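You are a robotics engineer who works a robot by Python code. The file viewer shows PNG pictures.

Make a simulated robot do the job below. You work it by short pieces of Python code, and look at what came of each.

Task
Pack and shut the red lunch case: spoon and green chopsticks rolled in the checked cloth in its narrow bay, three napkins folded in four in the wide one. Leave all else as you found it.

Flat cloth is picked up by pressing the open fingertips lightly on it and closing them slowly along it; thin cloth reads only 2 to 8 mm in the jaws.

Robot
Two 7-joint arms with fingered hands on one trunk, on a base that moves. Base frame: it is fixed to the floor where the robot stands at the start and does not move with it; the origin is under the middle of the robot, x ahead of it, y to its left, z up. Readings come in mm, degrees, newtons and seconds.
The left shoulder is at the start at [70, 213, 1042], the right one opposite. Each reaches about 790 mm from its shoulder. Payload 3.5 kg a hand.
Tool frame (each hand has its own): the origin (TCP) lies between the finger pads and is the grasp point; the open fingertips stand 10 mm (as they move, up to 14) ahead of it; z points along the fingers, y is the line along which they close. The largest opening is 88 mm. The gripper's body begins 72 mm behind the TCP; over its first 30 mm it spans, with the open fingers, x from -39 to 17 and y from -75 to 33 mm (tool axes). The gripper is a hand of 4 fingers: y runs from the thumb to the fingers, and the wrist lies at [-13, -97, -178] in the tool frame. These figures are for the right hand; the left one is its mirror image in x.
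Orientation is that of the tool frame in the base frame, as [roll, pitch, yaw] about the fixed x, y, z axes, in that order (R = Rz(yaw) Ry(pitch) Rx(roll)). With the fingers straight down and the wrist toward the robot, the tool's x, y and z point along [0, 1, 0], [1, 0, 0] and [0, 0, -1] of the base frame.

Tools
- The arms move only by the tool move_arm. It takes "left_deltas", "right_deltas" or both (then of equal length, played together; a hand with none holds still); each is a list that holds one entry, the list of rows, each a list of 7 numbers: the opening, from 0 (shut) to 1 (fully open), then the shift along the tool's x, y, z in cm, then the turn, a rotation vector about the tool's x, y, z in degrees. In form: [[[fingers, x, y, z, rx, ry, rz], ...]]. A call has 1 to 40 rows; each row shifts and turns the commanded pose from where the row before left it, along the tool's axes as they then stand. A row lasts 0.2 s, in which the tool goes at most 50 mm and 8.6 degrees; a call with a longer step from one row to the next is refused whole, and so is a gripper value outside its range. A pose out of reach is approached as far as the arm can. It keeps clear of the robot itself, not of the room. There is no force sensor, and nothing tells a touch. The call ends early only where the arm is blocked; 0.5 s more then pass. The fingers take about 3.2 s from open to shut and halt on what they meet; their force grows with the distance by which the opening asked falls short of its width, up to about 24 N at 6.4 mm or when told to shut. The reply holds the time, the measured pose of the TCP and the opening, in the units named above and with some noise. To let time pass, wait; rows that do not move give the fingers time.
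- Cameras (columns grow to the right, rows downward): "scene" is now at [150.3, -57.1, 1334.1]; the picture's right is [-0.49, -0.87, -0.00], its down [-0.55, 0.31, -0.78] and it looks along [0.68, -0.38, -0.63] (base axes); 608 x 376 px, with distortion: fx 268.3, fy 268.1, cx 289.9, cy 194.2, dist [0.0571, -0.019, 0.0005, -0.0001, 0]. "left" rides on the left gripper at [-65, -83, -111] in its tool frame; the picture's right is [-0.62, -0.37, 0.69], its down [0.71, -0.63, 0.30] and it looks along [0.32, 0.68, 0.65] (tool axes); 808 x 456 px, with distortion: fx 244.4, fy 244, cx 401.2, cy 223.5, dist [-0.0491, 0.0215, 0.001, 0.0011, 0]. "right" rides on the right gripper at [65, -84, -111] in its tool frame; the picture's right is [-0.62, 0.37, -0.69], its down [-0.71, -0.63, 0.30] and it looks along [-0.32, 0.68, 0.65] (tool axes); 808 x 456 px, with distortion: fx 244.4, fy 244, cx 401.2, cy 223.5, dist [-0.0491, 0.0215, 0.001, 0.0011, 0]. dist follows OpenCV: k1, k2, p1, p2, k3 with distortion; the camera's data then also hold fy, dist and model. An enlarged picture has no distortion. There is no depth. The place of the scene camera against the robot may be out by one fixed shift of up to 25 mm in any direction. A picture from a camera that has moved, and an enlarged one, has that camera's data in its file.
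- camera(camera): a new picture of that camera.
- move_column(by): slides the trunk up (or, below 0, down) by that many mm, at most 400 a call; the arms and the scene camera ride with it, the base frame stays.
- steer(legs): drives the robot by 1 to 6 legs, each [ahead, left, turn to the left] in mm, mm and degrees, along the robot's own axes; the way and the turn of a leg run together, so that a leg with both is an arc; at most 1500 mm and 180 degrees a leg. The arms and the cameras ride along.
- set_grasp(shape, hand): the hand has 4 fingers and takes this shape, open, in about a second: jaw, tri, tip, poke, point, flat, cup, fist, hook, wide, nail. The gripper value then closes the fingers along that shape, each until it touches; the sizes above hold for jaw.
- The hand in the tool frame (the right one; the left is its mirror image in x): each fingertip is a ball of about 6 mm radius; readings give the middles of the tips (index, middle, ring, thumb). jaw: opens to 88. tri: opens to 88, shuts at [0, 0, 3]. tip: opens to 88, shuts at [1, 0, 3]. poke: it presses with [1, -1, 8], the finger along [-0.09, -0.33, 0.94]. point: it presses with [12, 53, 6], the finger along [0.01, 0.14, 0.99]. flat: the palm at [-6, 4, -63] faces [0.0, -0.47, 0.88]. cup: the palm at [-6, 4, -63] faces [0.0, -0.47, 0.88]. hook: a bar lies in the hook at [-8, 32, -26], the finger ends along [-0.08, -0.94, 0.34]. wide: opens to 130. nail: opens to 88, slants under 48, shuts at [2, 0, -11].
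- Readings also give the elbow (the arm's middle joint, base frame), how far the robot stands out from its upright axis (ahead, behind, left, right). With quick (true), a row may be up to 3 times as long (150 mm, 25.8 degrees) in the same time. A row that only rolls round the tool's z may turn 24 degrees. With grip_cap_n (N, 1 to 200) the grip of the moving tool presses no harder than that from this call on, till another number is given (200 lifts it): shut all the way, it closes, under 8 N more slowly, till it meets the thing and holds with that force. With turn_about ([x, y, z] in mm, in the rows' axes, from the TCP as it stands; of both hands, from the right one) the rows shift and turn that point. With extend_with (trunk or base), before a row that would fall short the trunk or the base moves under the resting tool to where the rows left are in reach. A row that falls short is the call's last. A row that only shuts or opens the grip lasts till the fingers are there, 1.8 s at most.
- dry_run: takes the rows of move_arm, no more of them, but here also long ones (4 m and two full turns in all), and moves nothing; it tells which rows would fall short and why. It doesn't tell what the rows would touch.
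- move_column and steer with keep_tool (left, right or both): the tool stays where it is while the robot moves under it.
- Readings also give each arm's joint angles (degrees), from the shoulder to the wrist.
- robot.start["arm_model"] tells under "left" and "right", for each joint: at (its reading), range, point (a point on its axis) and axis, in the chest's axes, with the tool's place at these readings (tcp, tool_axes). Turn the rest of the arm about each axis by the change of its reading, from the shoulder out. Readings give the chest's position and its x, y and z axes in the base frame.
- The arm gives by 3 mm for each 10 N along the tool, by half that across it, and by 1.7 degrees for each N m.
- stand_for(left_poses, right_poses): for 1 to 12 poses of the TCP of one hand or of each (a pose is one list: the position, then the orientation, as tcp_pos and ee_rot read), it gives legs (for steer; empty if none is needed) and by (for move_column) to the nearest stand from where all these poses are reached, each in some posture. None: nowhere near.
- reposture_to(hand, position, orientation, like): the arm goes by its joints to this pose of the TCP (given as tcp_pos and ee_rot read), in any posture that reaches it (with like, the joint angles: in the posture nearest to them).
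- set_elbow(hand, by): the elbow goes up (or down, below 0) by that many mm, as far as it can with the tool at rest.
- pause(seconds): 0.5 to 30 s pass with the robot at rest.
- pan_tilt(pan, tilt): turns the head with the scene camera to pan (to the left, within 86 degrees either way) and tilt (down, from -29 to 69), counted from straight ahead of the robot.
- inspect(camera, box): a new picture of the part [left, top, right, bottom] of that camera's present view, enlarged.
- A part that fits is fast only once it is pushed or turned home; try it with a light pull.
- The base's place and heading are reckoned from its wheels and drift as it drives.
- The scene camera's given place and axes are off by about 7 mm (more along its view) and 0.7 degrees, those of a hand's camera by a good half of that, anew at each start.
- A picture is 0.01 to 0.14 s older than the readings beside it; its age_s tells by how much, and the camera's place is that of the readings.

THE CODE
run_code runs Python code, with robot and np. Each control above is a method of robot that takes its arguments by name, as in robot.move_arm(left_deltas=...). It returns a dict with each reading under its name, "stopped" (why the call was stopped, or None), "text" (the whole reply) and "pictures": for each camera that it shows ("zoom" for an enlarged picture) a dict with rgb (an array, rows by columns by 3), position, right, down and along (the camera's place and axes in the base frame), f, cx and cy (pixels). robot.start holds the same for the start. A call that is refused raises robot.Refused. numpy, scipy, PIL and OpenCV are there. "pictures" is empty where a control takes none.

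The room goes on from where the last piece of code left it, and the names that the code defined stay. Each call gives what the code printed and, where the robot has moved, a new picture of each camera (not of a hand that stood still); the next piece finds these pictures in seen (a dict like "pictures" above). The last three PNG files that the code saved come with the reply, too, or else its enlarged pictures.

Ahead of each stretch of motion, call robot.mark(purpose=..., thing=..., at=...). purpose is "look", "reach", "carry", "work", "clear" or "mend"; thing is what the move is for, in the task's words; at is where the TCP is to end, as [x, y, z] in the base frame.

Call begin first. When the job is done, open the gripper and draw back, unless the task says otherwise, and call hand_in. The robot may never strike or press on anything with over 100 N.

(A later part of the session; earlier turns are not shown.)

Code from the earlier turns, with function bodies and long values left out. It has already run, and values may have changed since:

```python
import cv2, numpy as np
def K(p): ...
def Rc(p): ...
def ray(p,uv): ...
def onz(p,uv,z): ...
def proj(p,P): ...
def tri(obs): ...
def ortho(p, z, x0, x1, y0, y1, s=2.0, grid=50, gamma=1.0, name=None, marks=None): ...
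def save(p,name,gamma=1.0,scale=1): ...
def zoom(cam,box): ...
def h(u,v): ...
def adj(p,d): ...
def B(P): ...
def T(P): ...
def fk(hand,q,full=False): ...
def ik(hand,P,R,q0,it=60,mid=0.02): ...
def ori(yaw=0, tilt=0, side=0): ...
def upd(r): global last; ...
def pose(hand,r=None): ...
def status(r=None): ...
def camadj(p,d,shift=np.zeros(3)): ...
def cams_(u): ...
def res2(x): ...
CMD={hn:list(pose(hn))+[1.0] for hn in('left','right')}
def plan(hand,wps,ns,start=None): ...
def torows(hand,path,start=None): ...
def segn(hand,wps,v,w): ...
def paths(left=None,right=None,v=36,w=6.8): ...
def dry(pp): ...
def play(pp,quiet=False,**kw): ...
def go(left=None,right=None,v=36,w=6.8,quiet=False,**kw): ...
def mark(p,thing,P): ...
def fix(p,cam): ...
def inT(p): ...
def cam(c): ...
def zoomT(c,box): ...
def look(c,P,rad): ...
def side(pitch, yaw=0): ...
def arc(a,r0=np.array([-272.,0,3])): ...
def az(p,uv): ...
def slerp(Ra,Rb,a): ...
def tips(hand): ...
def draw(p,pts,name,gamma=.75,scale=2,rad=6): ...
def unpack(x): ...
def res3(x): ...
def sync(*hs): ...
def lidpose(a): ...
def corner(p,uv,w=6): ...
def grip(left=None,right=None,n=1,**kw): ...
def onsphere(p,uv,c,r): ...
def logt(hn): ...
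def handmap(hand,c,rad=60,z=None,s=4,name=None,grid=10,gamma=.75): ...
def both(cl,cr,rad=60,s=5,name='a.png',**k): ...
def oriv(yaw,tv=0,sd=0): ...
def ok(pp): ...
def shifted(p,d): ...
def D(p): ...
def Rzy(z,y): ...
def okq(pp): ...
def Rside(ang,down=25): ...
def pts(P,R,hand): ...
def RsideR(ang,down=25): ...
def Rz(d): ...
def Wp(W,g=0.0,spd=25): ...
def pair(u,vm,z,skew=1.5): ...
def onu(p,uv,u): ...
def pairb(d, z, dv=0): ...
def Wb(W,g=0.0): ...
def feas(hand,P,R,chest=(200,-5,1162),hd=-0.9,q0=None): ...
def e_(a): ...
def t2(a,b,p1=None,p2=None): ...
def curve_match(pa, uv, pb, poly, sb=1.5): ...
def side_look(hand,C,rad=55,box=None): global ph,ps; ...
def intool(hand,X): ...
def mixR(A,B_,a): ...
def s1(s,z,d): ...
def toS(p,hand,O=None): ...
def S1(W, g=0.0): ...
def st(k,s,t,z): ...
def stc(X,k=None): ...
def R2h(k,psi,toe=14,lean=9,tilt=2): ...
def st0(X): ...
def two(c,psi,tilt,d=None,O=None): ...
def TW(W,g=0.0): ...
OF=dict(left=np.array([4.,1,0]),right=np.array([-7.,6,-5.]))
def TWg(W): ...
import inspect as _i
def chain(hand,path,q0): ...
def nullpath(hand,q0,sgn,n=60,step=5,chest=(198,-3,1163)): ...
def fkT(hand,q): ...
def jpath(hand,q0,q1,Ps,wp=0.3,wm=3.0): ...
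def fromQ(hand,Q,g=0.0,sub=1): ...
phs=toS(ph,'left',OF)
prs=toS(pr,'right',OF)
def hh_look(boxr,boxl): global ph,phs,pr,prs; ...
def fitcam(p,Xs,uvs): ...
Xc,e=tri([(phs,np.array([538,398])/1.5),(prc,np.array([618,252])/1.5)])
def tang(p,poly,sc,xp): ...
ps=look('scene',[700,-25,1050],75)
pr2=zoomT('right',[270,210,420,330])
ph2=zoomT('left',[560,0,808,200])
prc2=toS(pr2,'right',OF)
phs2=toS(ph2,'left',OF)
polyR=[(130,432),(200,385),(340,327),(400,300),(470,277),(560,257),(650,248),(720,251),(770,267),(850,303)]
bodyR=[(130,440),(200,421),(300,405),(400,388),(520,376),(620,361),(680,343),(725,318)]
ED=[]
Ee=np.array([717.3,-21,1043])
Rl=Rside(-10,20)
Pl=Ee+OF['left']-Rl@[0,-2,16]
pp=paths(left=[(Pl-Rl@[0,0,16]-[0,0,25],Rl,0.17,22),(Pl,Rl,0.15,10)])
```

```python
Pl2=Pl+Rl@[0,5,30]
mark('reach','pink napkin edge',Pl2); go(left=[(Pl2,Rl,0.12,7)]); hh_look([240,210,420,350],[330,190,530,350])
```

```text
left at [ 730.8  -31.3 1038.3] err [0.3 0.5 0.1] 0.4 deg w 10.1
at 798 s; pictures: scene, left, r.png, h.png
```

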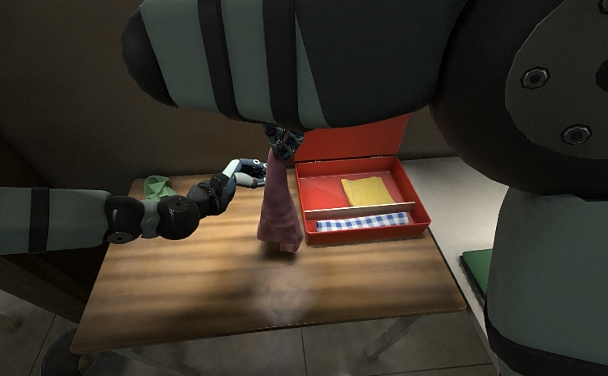

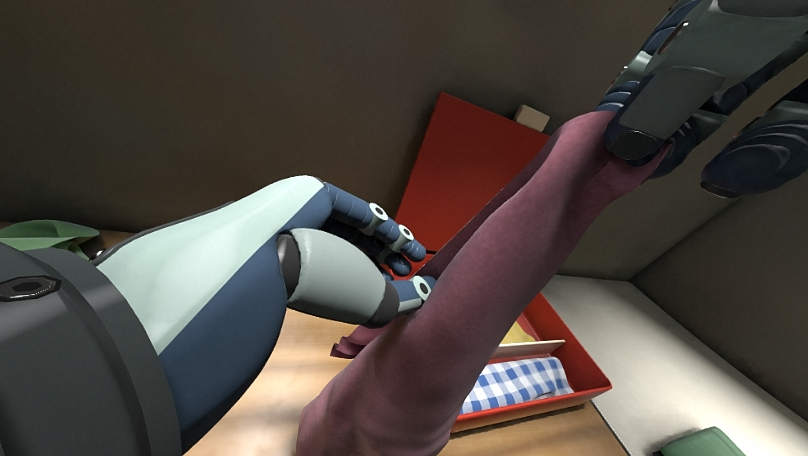

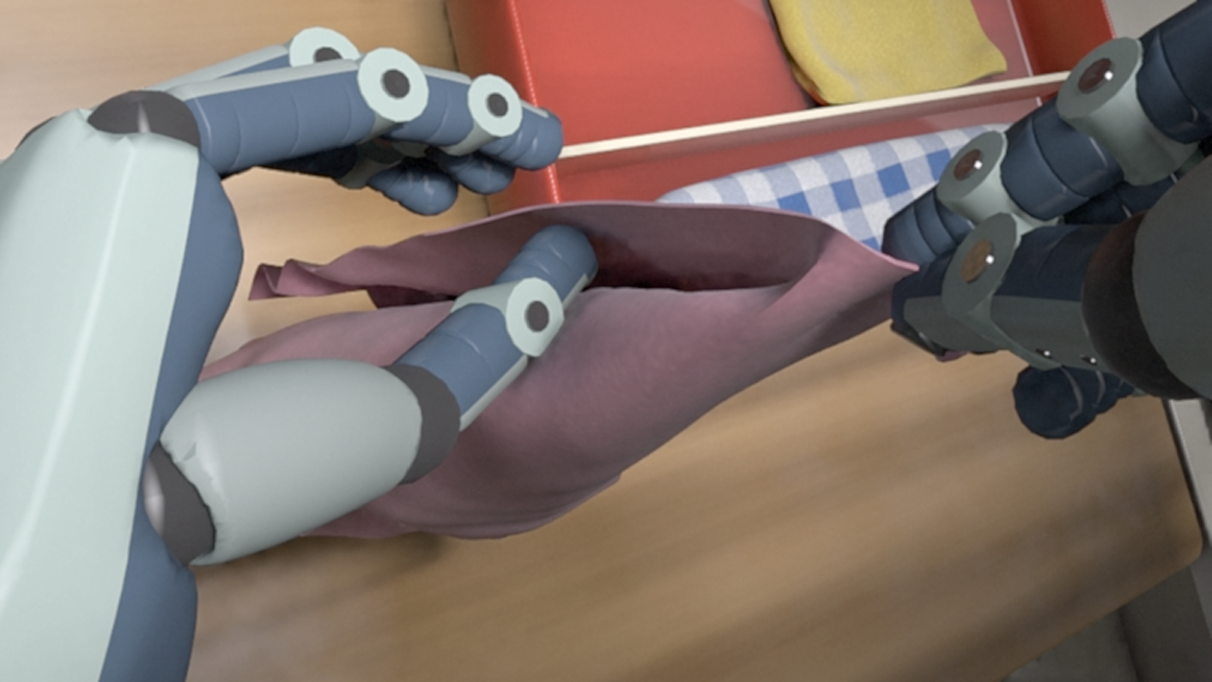

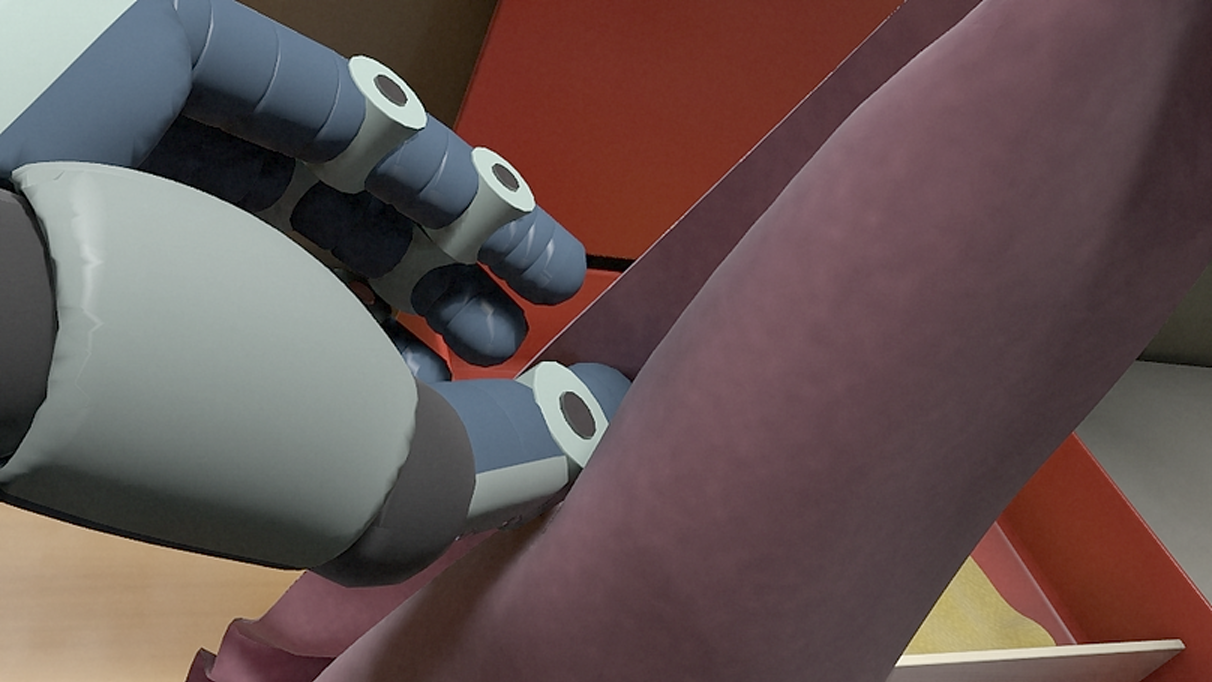

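```python
upd(robot.pause(seconds=1)); hh_look([240,210,420,350],[300,260,480,400])
prc=dict(prs); prc['position']=prc['position']+np.array([-3.2,7.3,-4])
print(proj(phs,[Xc])*1.5,proj(prc,[Xc])*1.5)
```

```text
[[211.4 658.6]] [[205.9 411.1]]
at 799 s; pictures: scene, r.png, h.png
```

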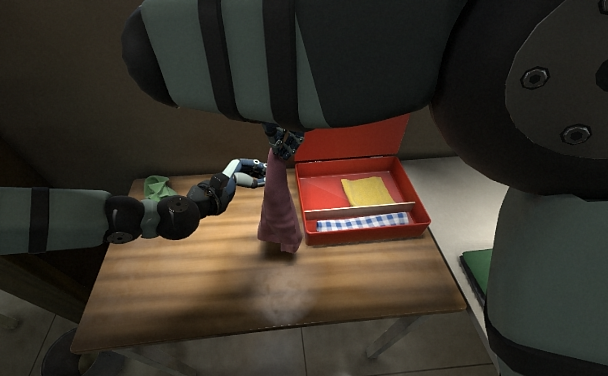

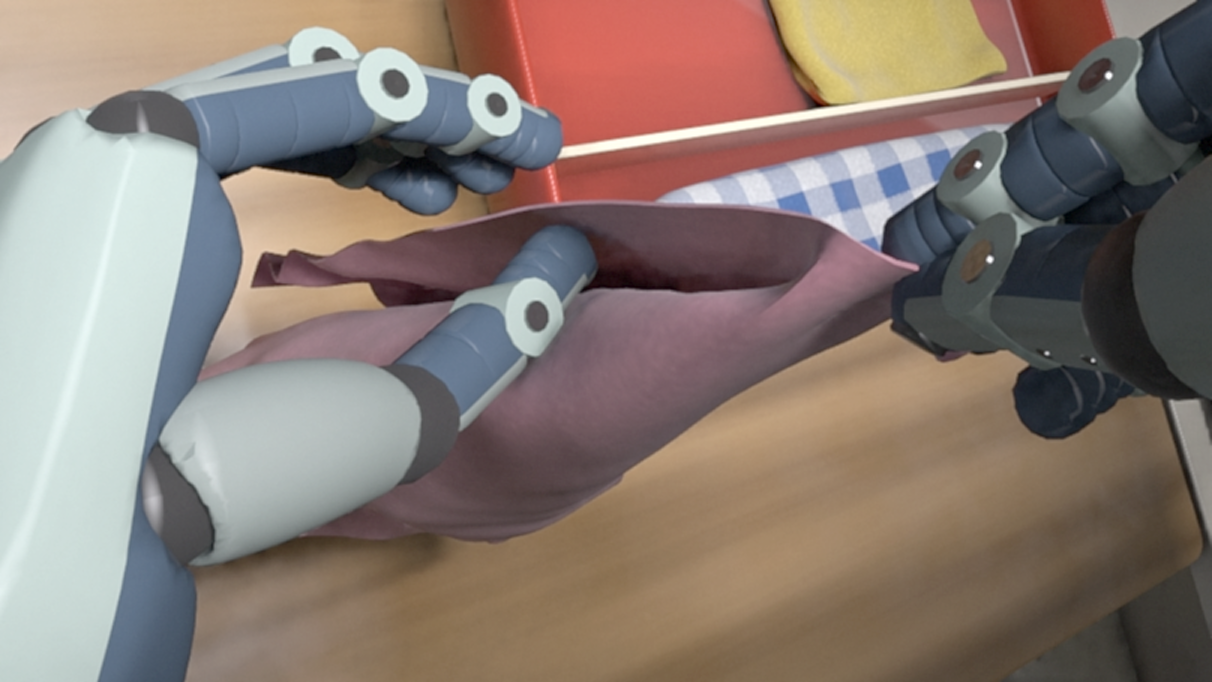

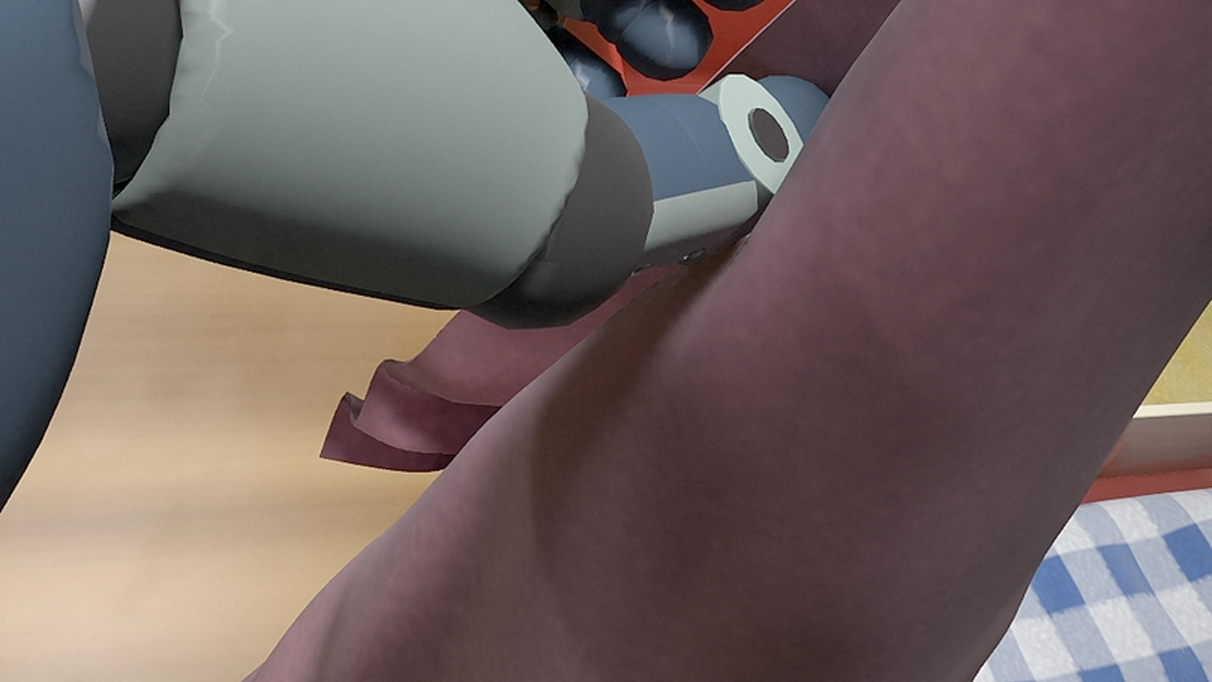

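```python
Xc2,e=tri([(phs,np.array([320,457])/1.5),(prc,np.array([251,288])/1.5)]); print(Xc2,e,intool('left',Xc2))
Xr,e=tri([(phs,np.array([348,393])/1.5),(prc,np.array([263,253])/1.5)]); print(Xr,e,intool('left',Xr))
Xt=0.6*Xc2+0.4*Xc; Rl=Rside(-8,22)
Pl3=Xt+OF['left']-Rl@[14,-5,-13]; print(Pl3)
pp=paths(left=[(Pl3,Rl,0.17,13)])
if ok(pp):
    mark('reach','pink napkin corner',Pl3); play(pp); upd(robot.pause(seconds=1)); hh_look([200,240,350,360],[340,200,520,340])
```

```text
[735.   -2.3 923.8] [1.2, 1.2] [117.2  14.   13.3]
[741.9  -5.1 931.6] [1.7, 1.7] [108.5  20.2  14.4]
[735.8 -12.3 929.9]
left at [735.5 -12.  929.2] err [-0.4  0.2 -0.7] 0.2 deg w 14.0
at 802 s; pictures: scene, left, r.png, h.png
```

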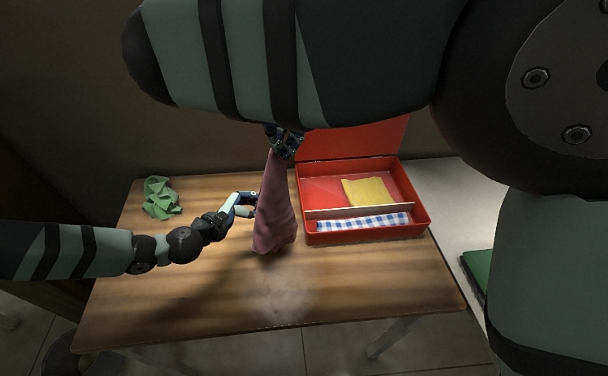

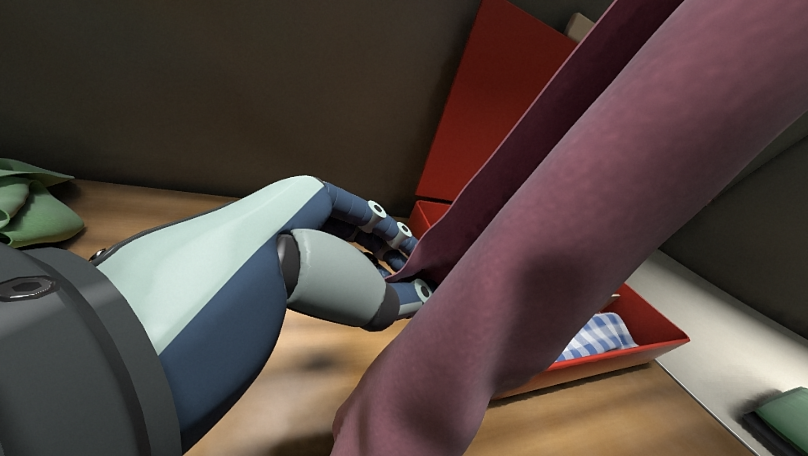

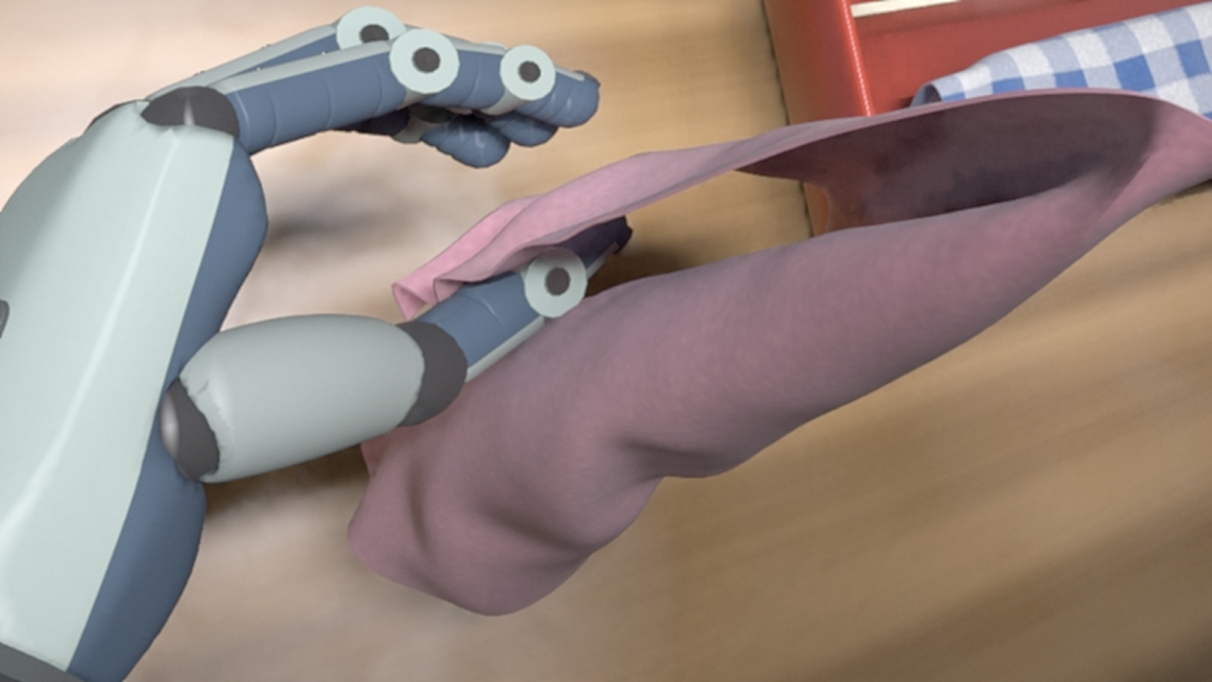

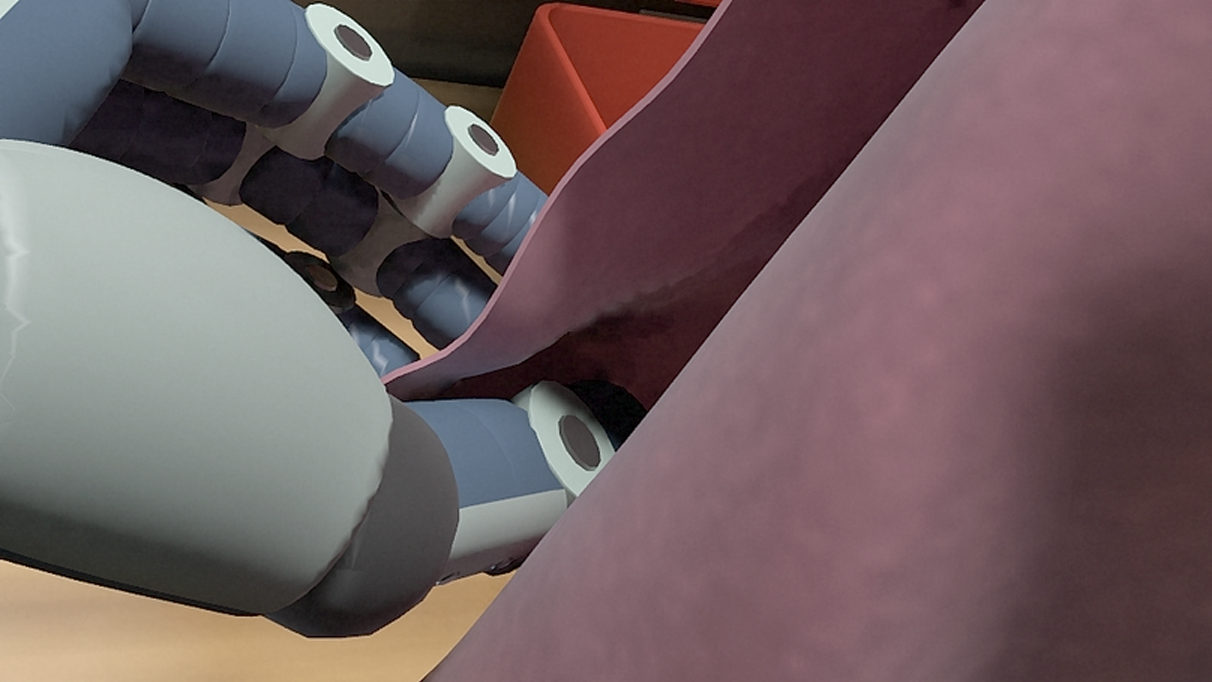

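```python
prc=dict(prs); prc['position']=prc['position']+np.array([-3.2,7.3,-4])
print(proj(prc,tips('left')-OF['left'])*1.5)
for uv,z in [((410,318),919),((393,285),926),((435,280),939.6)]:
    X=onz(prc,np.array(uv)/1.5,z); print(X,intool('left',X),proj(phs,[X])*1.5)
```

```text
[[584.6  94.2]
 [540.4 111.6]
 [494.3 131.7]
 [610.9 223.8]]
[708.8  18.6 919. ] [ 23. -18. -28.] [[276.8 585. ]]
[715.6  21.3 926. ] [ 17.1 -10.9 -32.2] [[257.  485.5]]
[713.9  16.2 939.6] [  2.7 -13.3 -32.9] [[342.7 412.1]]
at 802 s; pictures: none, as the robot has not moved
```

```python
Rl=Rside(-12,22); Pl4=np.array([709.5,14,919])+OF['left']-Rl@[11,-5,-8]; print(Pl4,intool('left',Pl4-OF['left']))
mark('reach','pink napkin corner',Pl4); go(left=[(Pl4,Rl,0.17,6)]); upd(robot.pause(seconds=1.5)); hh_look([200,240,350,360],[340,200,520,340])
```

```text
[720.8   4.8 926.2] [ 10.4 -12.2 -16.1]
left at [721.2   5.1 926.1] err [ 0.4  0.3 -0.1] 0.3 deg w 14.0
at 805 s; pictures: scene, left, r.png, h.png
```

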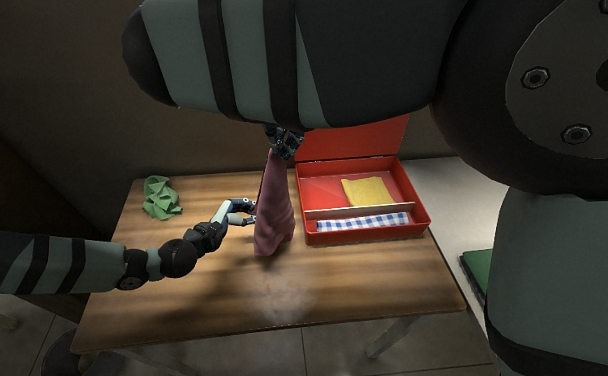

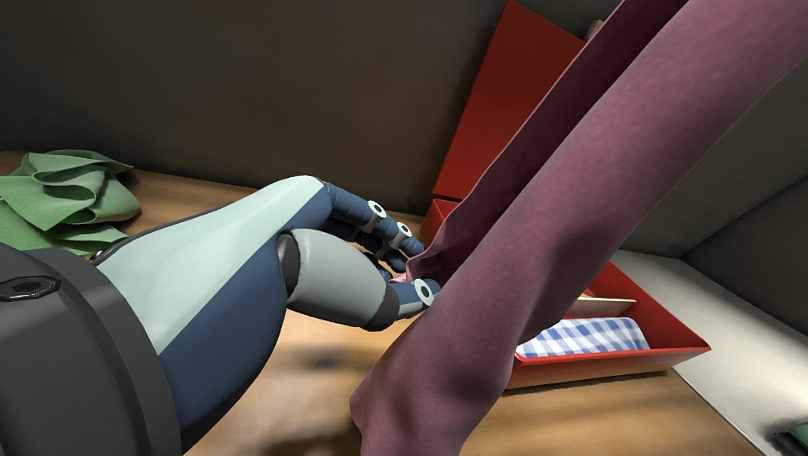

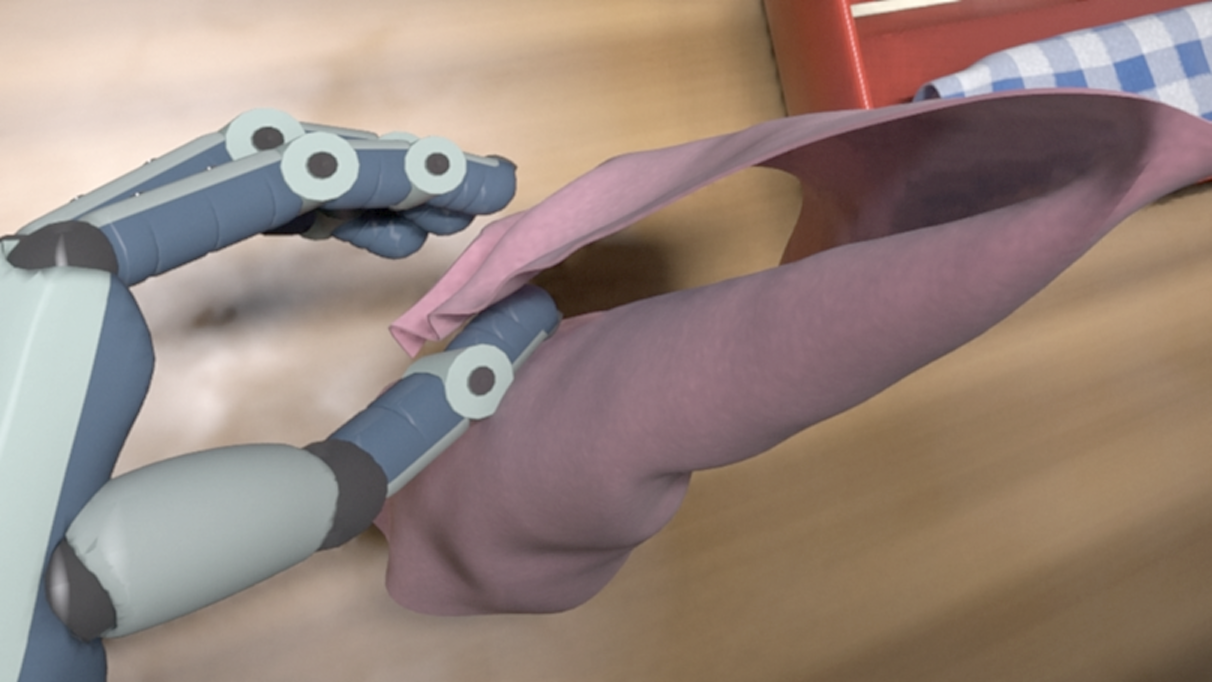

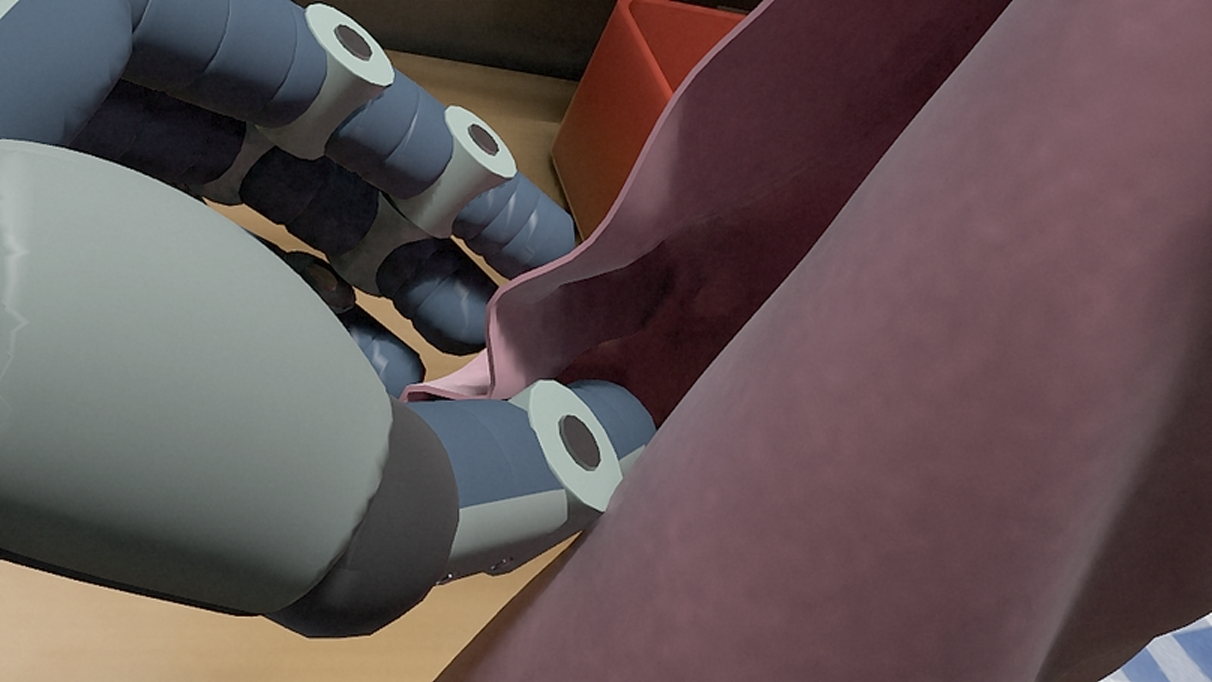

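```python
tp=tips('left')-OF['left']; prc=fitcam(prs,tp[[0,3]],np.array([[488,186],[531,313]]))
for a,b in [((408,388),(388,327)),((493,297),(428,316))]:
    X,e=tri([(phs,np.array(a)/1.5),(prc,np.array(b)/1.5)]); print(X,e,intool('left',X))
X=onz(prc,np.array([412,358])/1.5,918); print(X,intool('left',X))
```

```text
shift [-3.2  6.8  1.3] 3.197572083048726
[707.9  21.8 927.8] [0.5, 0.5] [  5.8  -5.4 -18.9]
[707.5  17.1 942.9] [0.4, 0.4] [ -9.9  -6.8 -20.3]
[701.2  18.1 918. ] [ 14.1 -12.7 -13.1]
at 805 s; pictures: none, as the robot has not moved
```

```python
Pl5=Pl4+Rl@[2,-4,-11]
mark('reach','pink napkin corner',Pl5); go(left=[(Pl5,Rl,0.15,None,3),(Pl5,Rl,0.0,None,4),(Pl5,Rl,0.0,None,2)],grip_cap_n=12); hh_look([200,240,350,360],[340,200,520,340])
```

```text
left at [714.9  14.7 928.5] err [0.3 0.1 0. ] 0.3 deg w 3.9
at 809 s; pictures: scene, left, r.png, h.png
```

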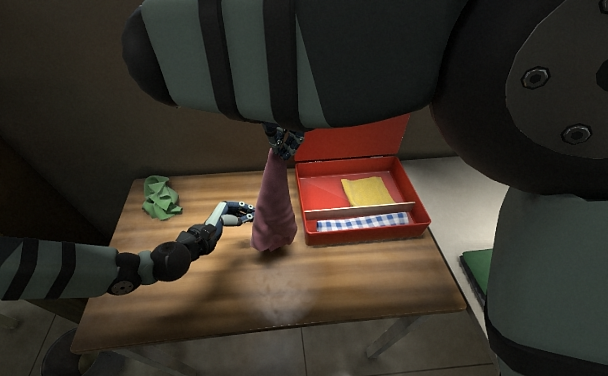

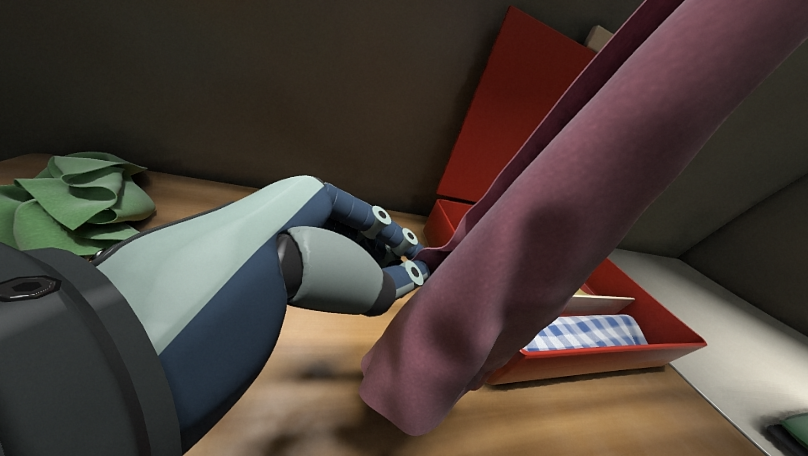

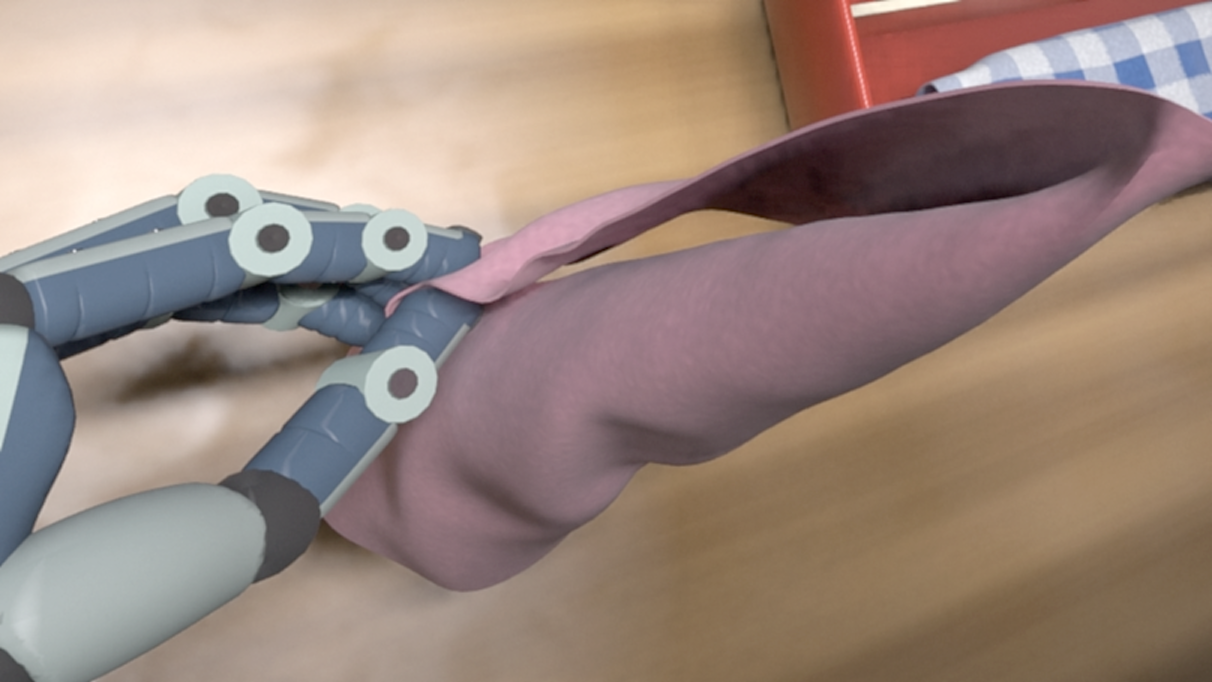

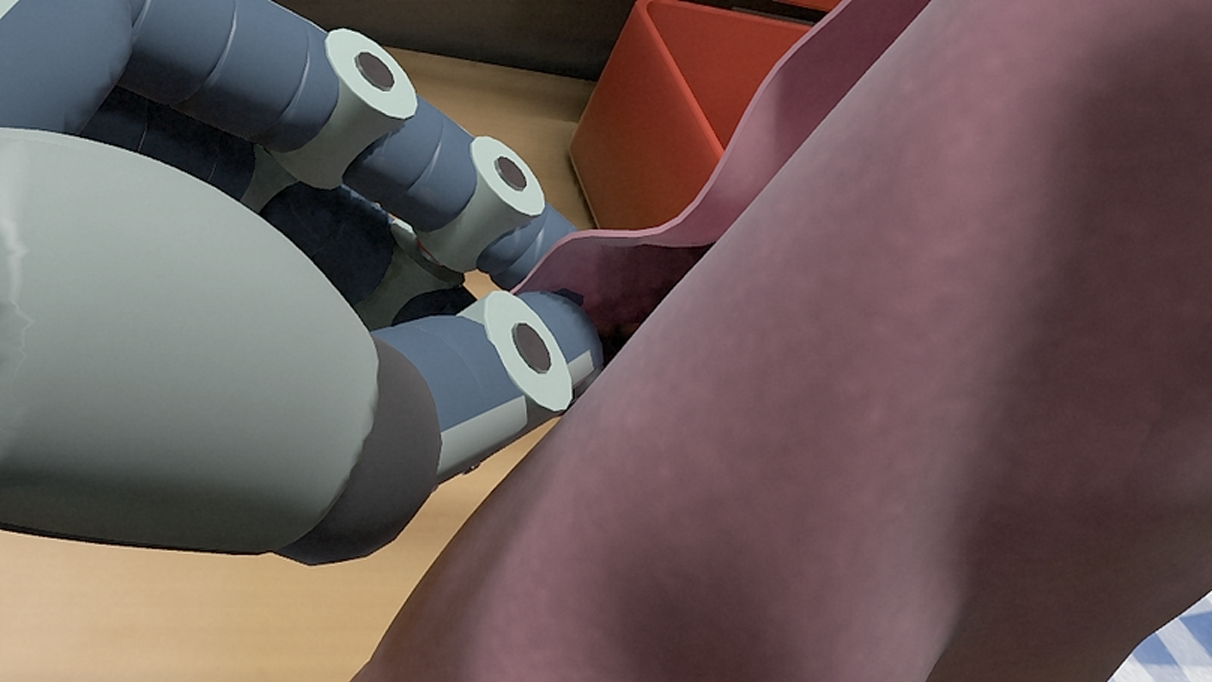

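```python
R0l=CMD['left'][1]; R0r=CMD['right'][1]
L1,R1=s1(60,1075,228)
Wl=[([752,72,950],mixR(R0l,ori(-45),.33),0,20),([805,112,1003],mixR(R0l,ori(-45),.67),0,20),(L1,ori(-45),0,20)]
Wr=[([684,-40,1115],mixR(R0r,ori(8),.33),0,20),([678,-33,1093],mixR(R0r,ori(8),.67),0,20),(R1,ori(8),0,20)]
pp=paths(left=Wl,right=Wr)
print(len(pp['left']),[round(np.linalg.norm(a[0]-OF['left']-b[0]+OF['right'])) for a,b in zip(pp['left'],pp['right'])])
if ok(pp):
    mark('work','pink napkin',L1); play(pp); upd(robot.pause(seconds=1.5)); status()
    ps=look('scene',[760,50,960],170); save(ps,'s.png',0.6,2)
```

```text
15 [217, 215, 215, 214, 214, 213, 212, 211, 212, 212, 213, 215, 219, 224, 228]
left at [ 844.8  129.  1075.1] err [-0.2 -0.2  0.1] 0.1 deg w 1.6
right at [ 672.1  -27.3 1070. ] err [-0.7 -0.3  0. ] 0.3 deg w 0.0
left [ 844.8  129.  1075.1] z [0.0, -0.0, -1.0] y [0.71, -0.71, 0.0] w 1.6 jaw q [132.0, 14.0, 19.0, 68.0, -4.0, -39.0, -43.0] elb [ 503.  266. 1336.]
right [ 672.   -27.5 1070.1] z [-0.0, 0.0, -1.0] y [0.99, 0.14, -0.0] w 0.0 jaw q [150.0, 6.0, 50.0, 114.0, 42.0, -6.0, 6.0] elb [ 425. -230. 1410.]
t 814.5 stopped None chest [ 199.    -2.8 1163.4] base [189.0, -50.9, -15.1]
at 814 s; pictures: scene, right, left, s.png
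```

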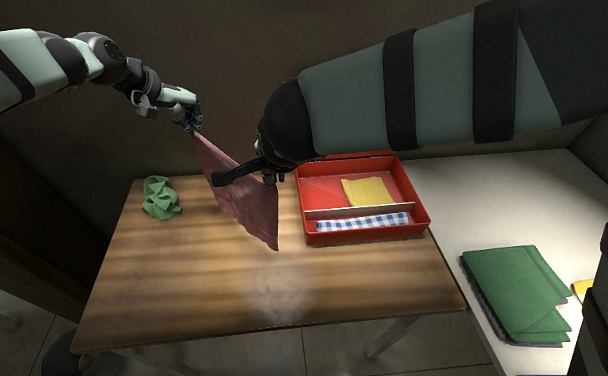

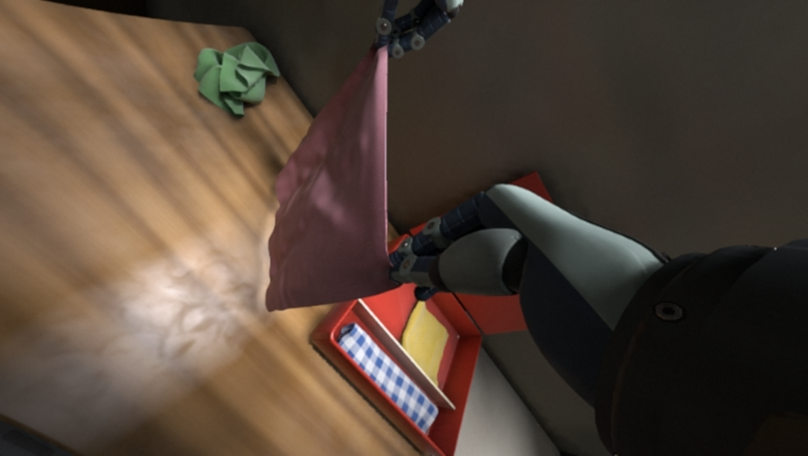

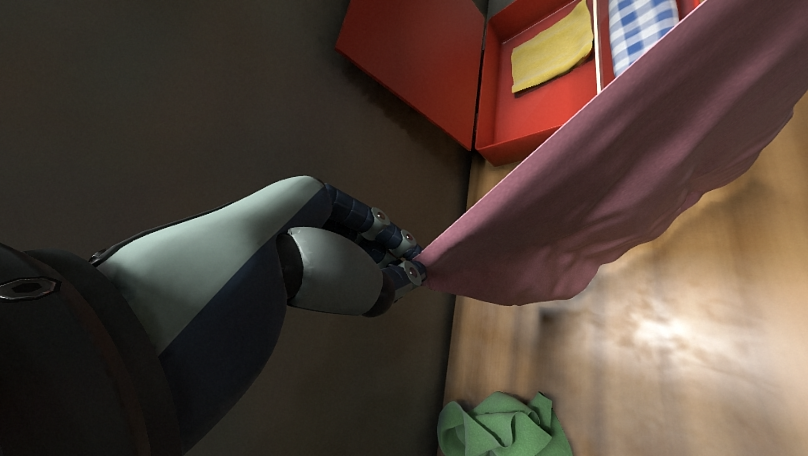

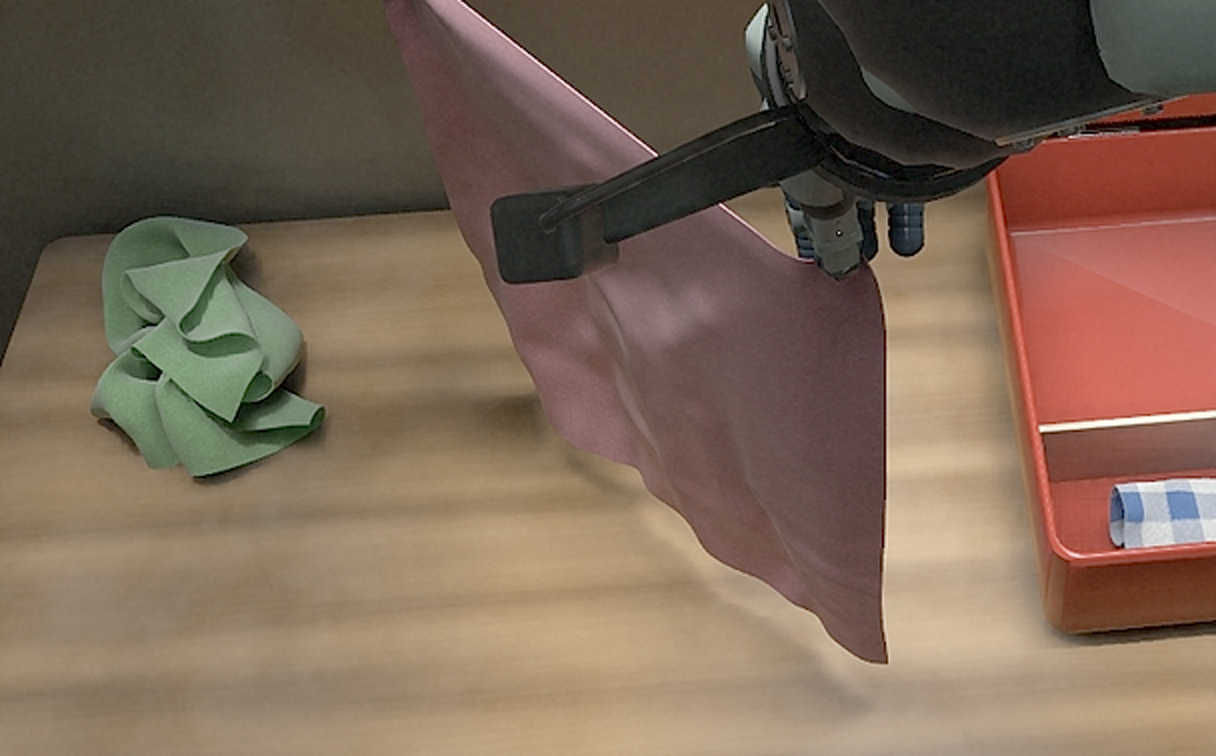

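```python
pr=zoomT('right',[220,30,440,330]); save(pr,'r.png',0.55,1.5); prs=toS(pr,'right',OF)
ph=zoomT('left',[400,60,808,340]); save(ph,'h.png',0.6,1.5); phs=toS(ph,'left',OF)
ps2=look('scene',[760,50,830],110); save(ps2,'s.png',0.6,2)
```

```text
at 814 s; pictures: r.png, h.png, s.png
```

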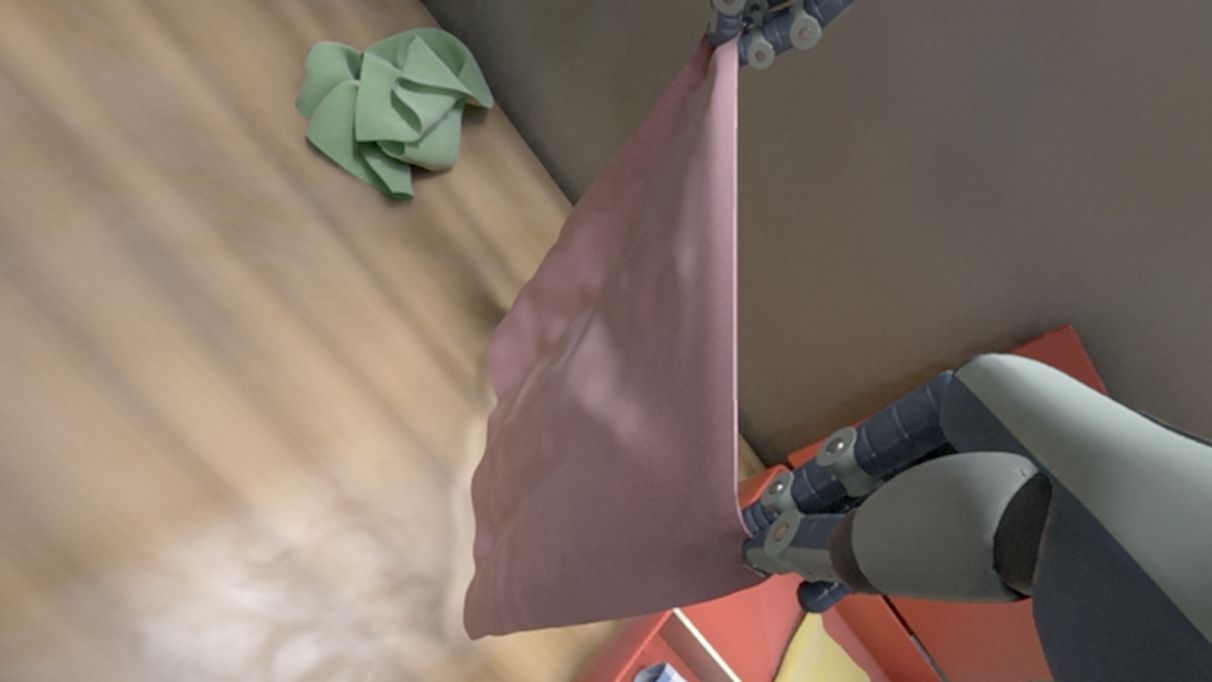

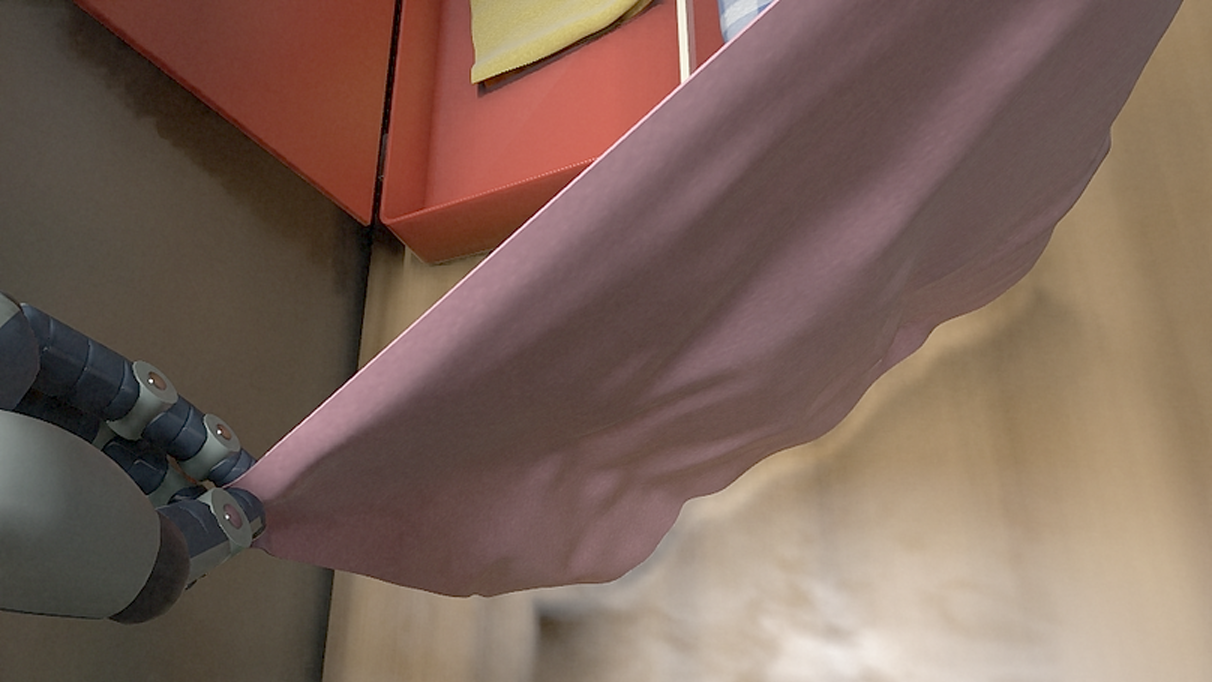

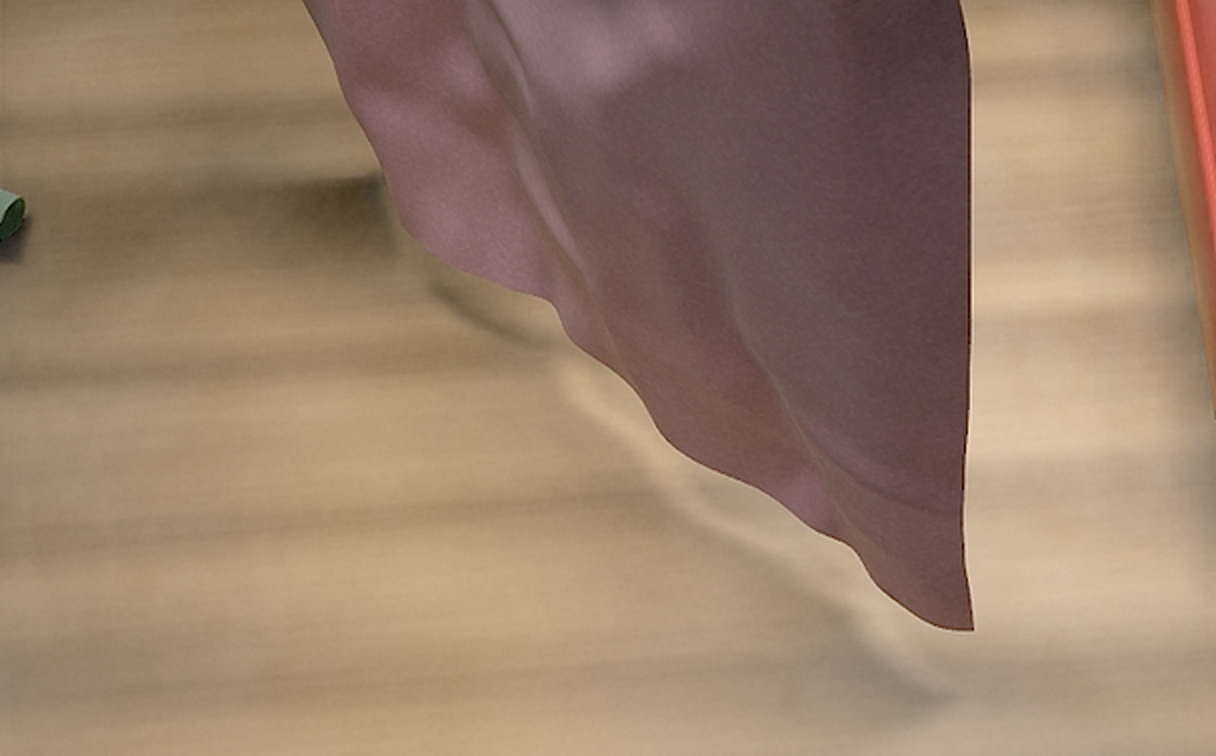

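```python
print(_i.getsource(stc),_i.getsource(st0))
X,e=t2((973,630),(474,640),ps2,prs); print(X,e,st0(X))
X,e=t2((405,232),(490,360),ps2,prs); print(X,e,st0(X))
X,e=t2((405,232),(612,581),ps2,phs); print(X,e,st0(X))
X,e=t2((552,302),(684,503),ps2,phs); print(X,e,st0(X))
print(st0(pose('left')[0]-OF['left']),st0(pose('right')[0]-OF['right']))
```

```text
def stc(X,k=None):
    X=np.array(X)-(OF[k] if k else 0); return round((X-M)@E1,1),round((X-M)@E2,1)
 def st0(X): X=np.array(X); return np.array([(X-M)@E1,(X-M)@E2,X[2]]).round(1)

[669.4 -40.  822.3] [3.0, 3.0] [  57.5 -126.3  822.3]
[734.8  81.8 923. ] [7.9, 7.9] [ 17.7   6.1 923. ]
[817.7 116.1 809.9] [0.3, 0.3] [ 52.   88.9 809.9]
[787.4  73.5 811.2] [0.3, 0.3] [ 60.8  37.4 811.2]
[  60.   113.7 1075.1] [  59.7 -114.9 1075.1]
at 814 s; pictures: none, as the robot has not moved
```

```python
Ll,Lr=ori(-45),ori(8); d=226
W=[(98,1068,d,Ll,Lr,16),(84,1040,d,Ll,Lr,16),(22,1015,d,Ll,Lr,20),(-75,900,d,ori(-45,0),ori(12,-3),24)]
pp=paths(**S1(W))
pp['left']=[(P+[0,0,4],R,g) for P,R,g in pp['left']]
if ok(pp):
    mark('work','pink napkin',pp['left'][-1][0]); play(pp); status()
    ps=look('scene',[740,70,783],150); save(ps,'s.png',0.6,2)
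```

```text
left at [748.3 224.3 903. ] err [-0.6  0.3 -1. ] 0.3 deg w 1.6
right at [577.7  68.6 894.8] err [-0.4 -0.5 -0.2] 0.3 deg w 0.0
left [748.3 224.3 903. ] z [0.0, -0.0, -1.0] y [0.71, -0.7, 0.0] w 1.6 jaw q [128.0, 29.0, 6.0, 97.0, -12.0, -13.0, -63.0] elb [ 493.  347. 1301.]
right [577.7  68.6 894.8] z [-0.05, -0.01, -1.0] y [0.98, 0.21, -0.05] w 0.0 jaw q [123.0, -16.0, 59.0, 116.0, 56.0, 18.0, 26.0] elb [ 503. -115. 1302.]
t 818.1 stopped None chest [ 198.8   -1.4 1164.6] base [189.0, -50.9, -15.1]
at 818 s; pictures: scene, right, left, s.png
```

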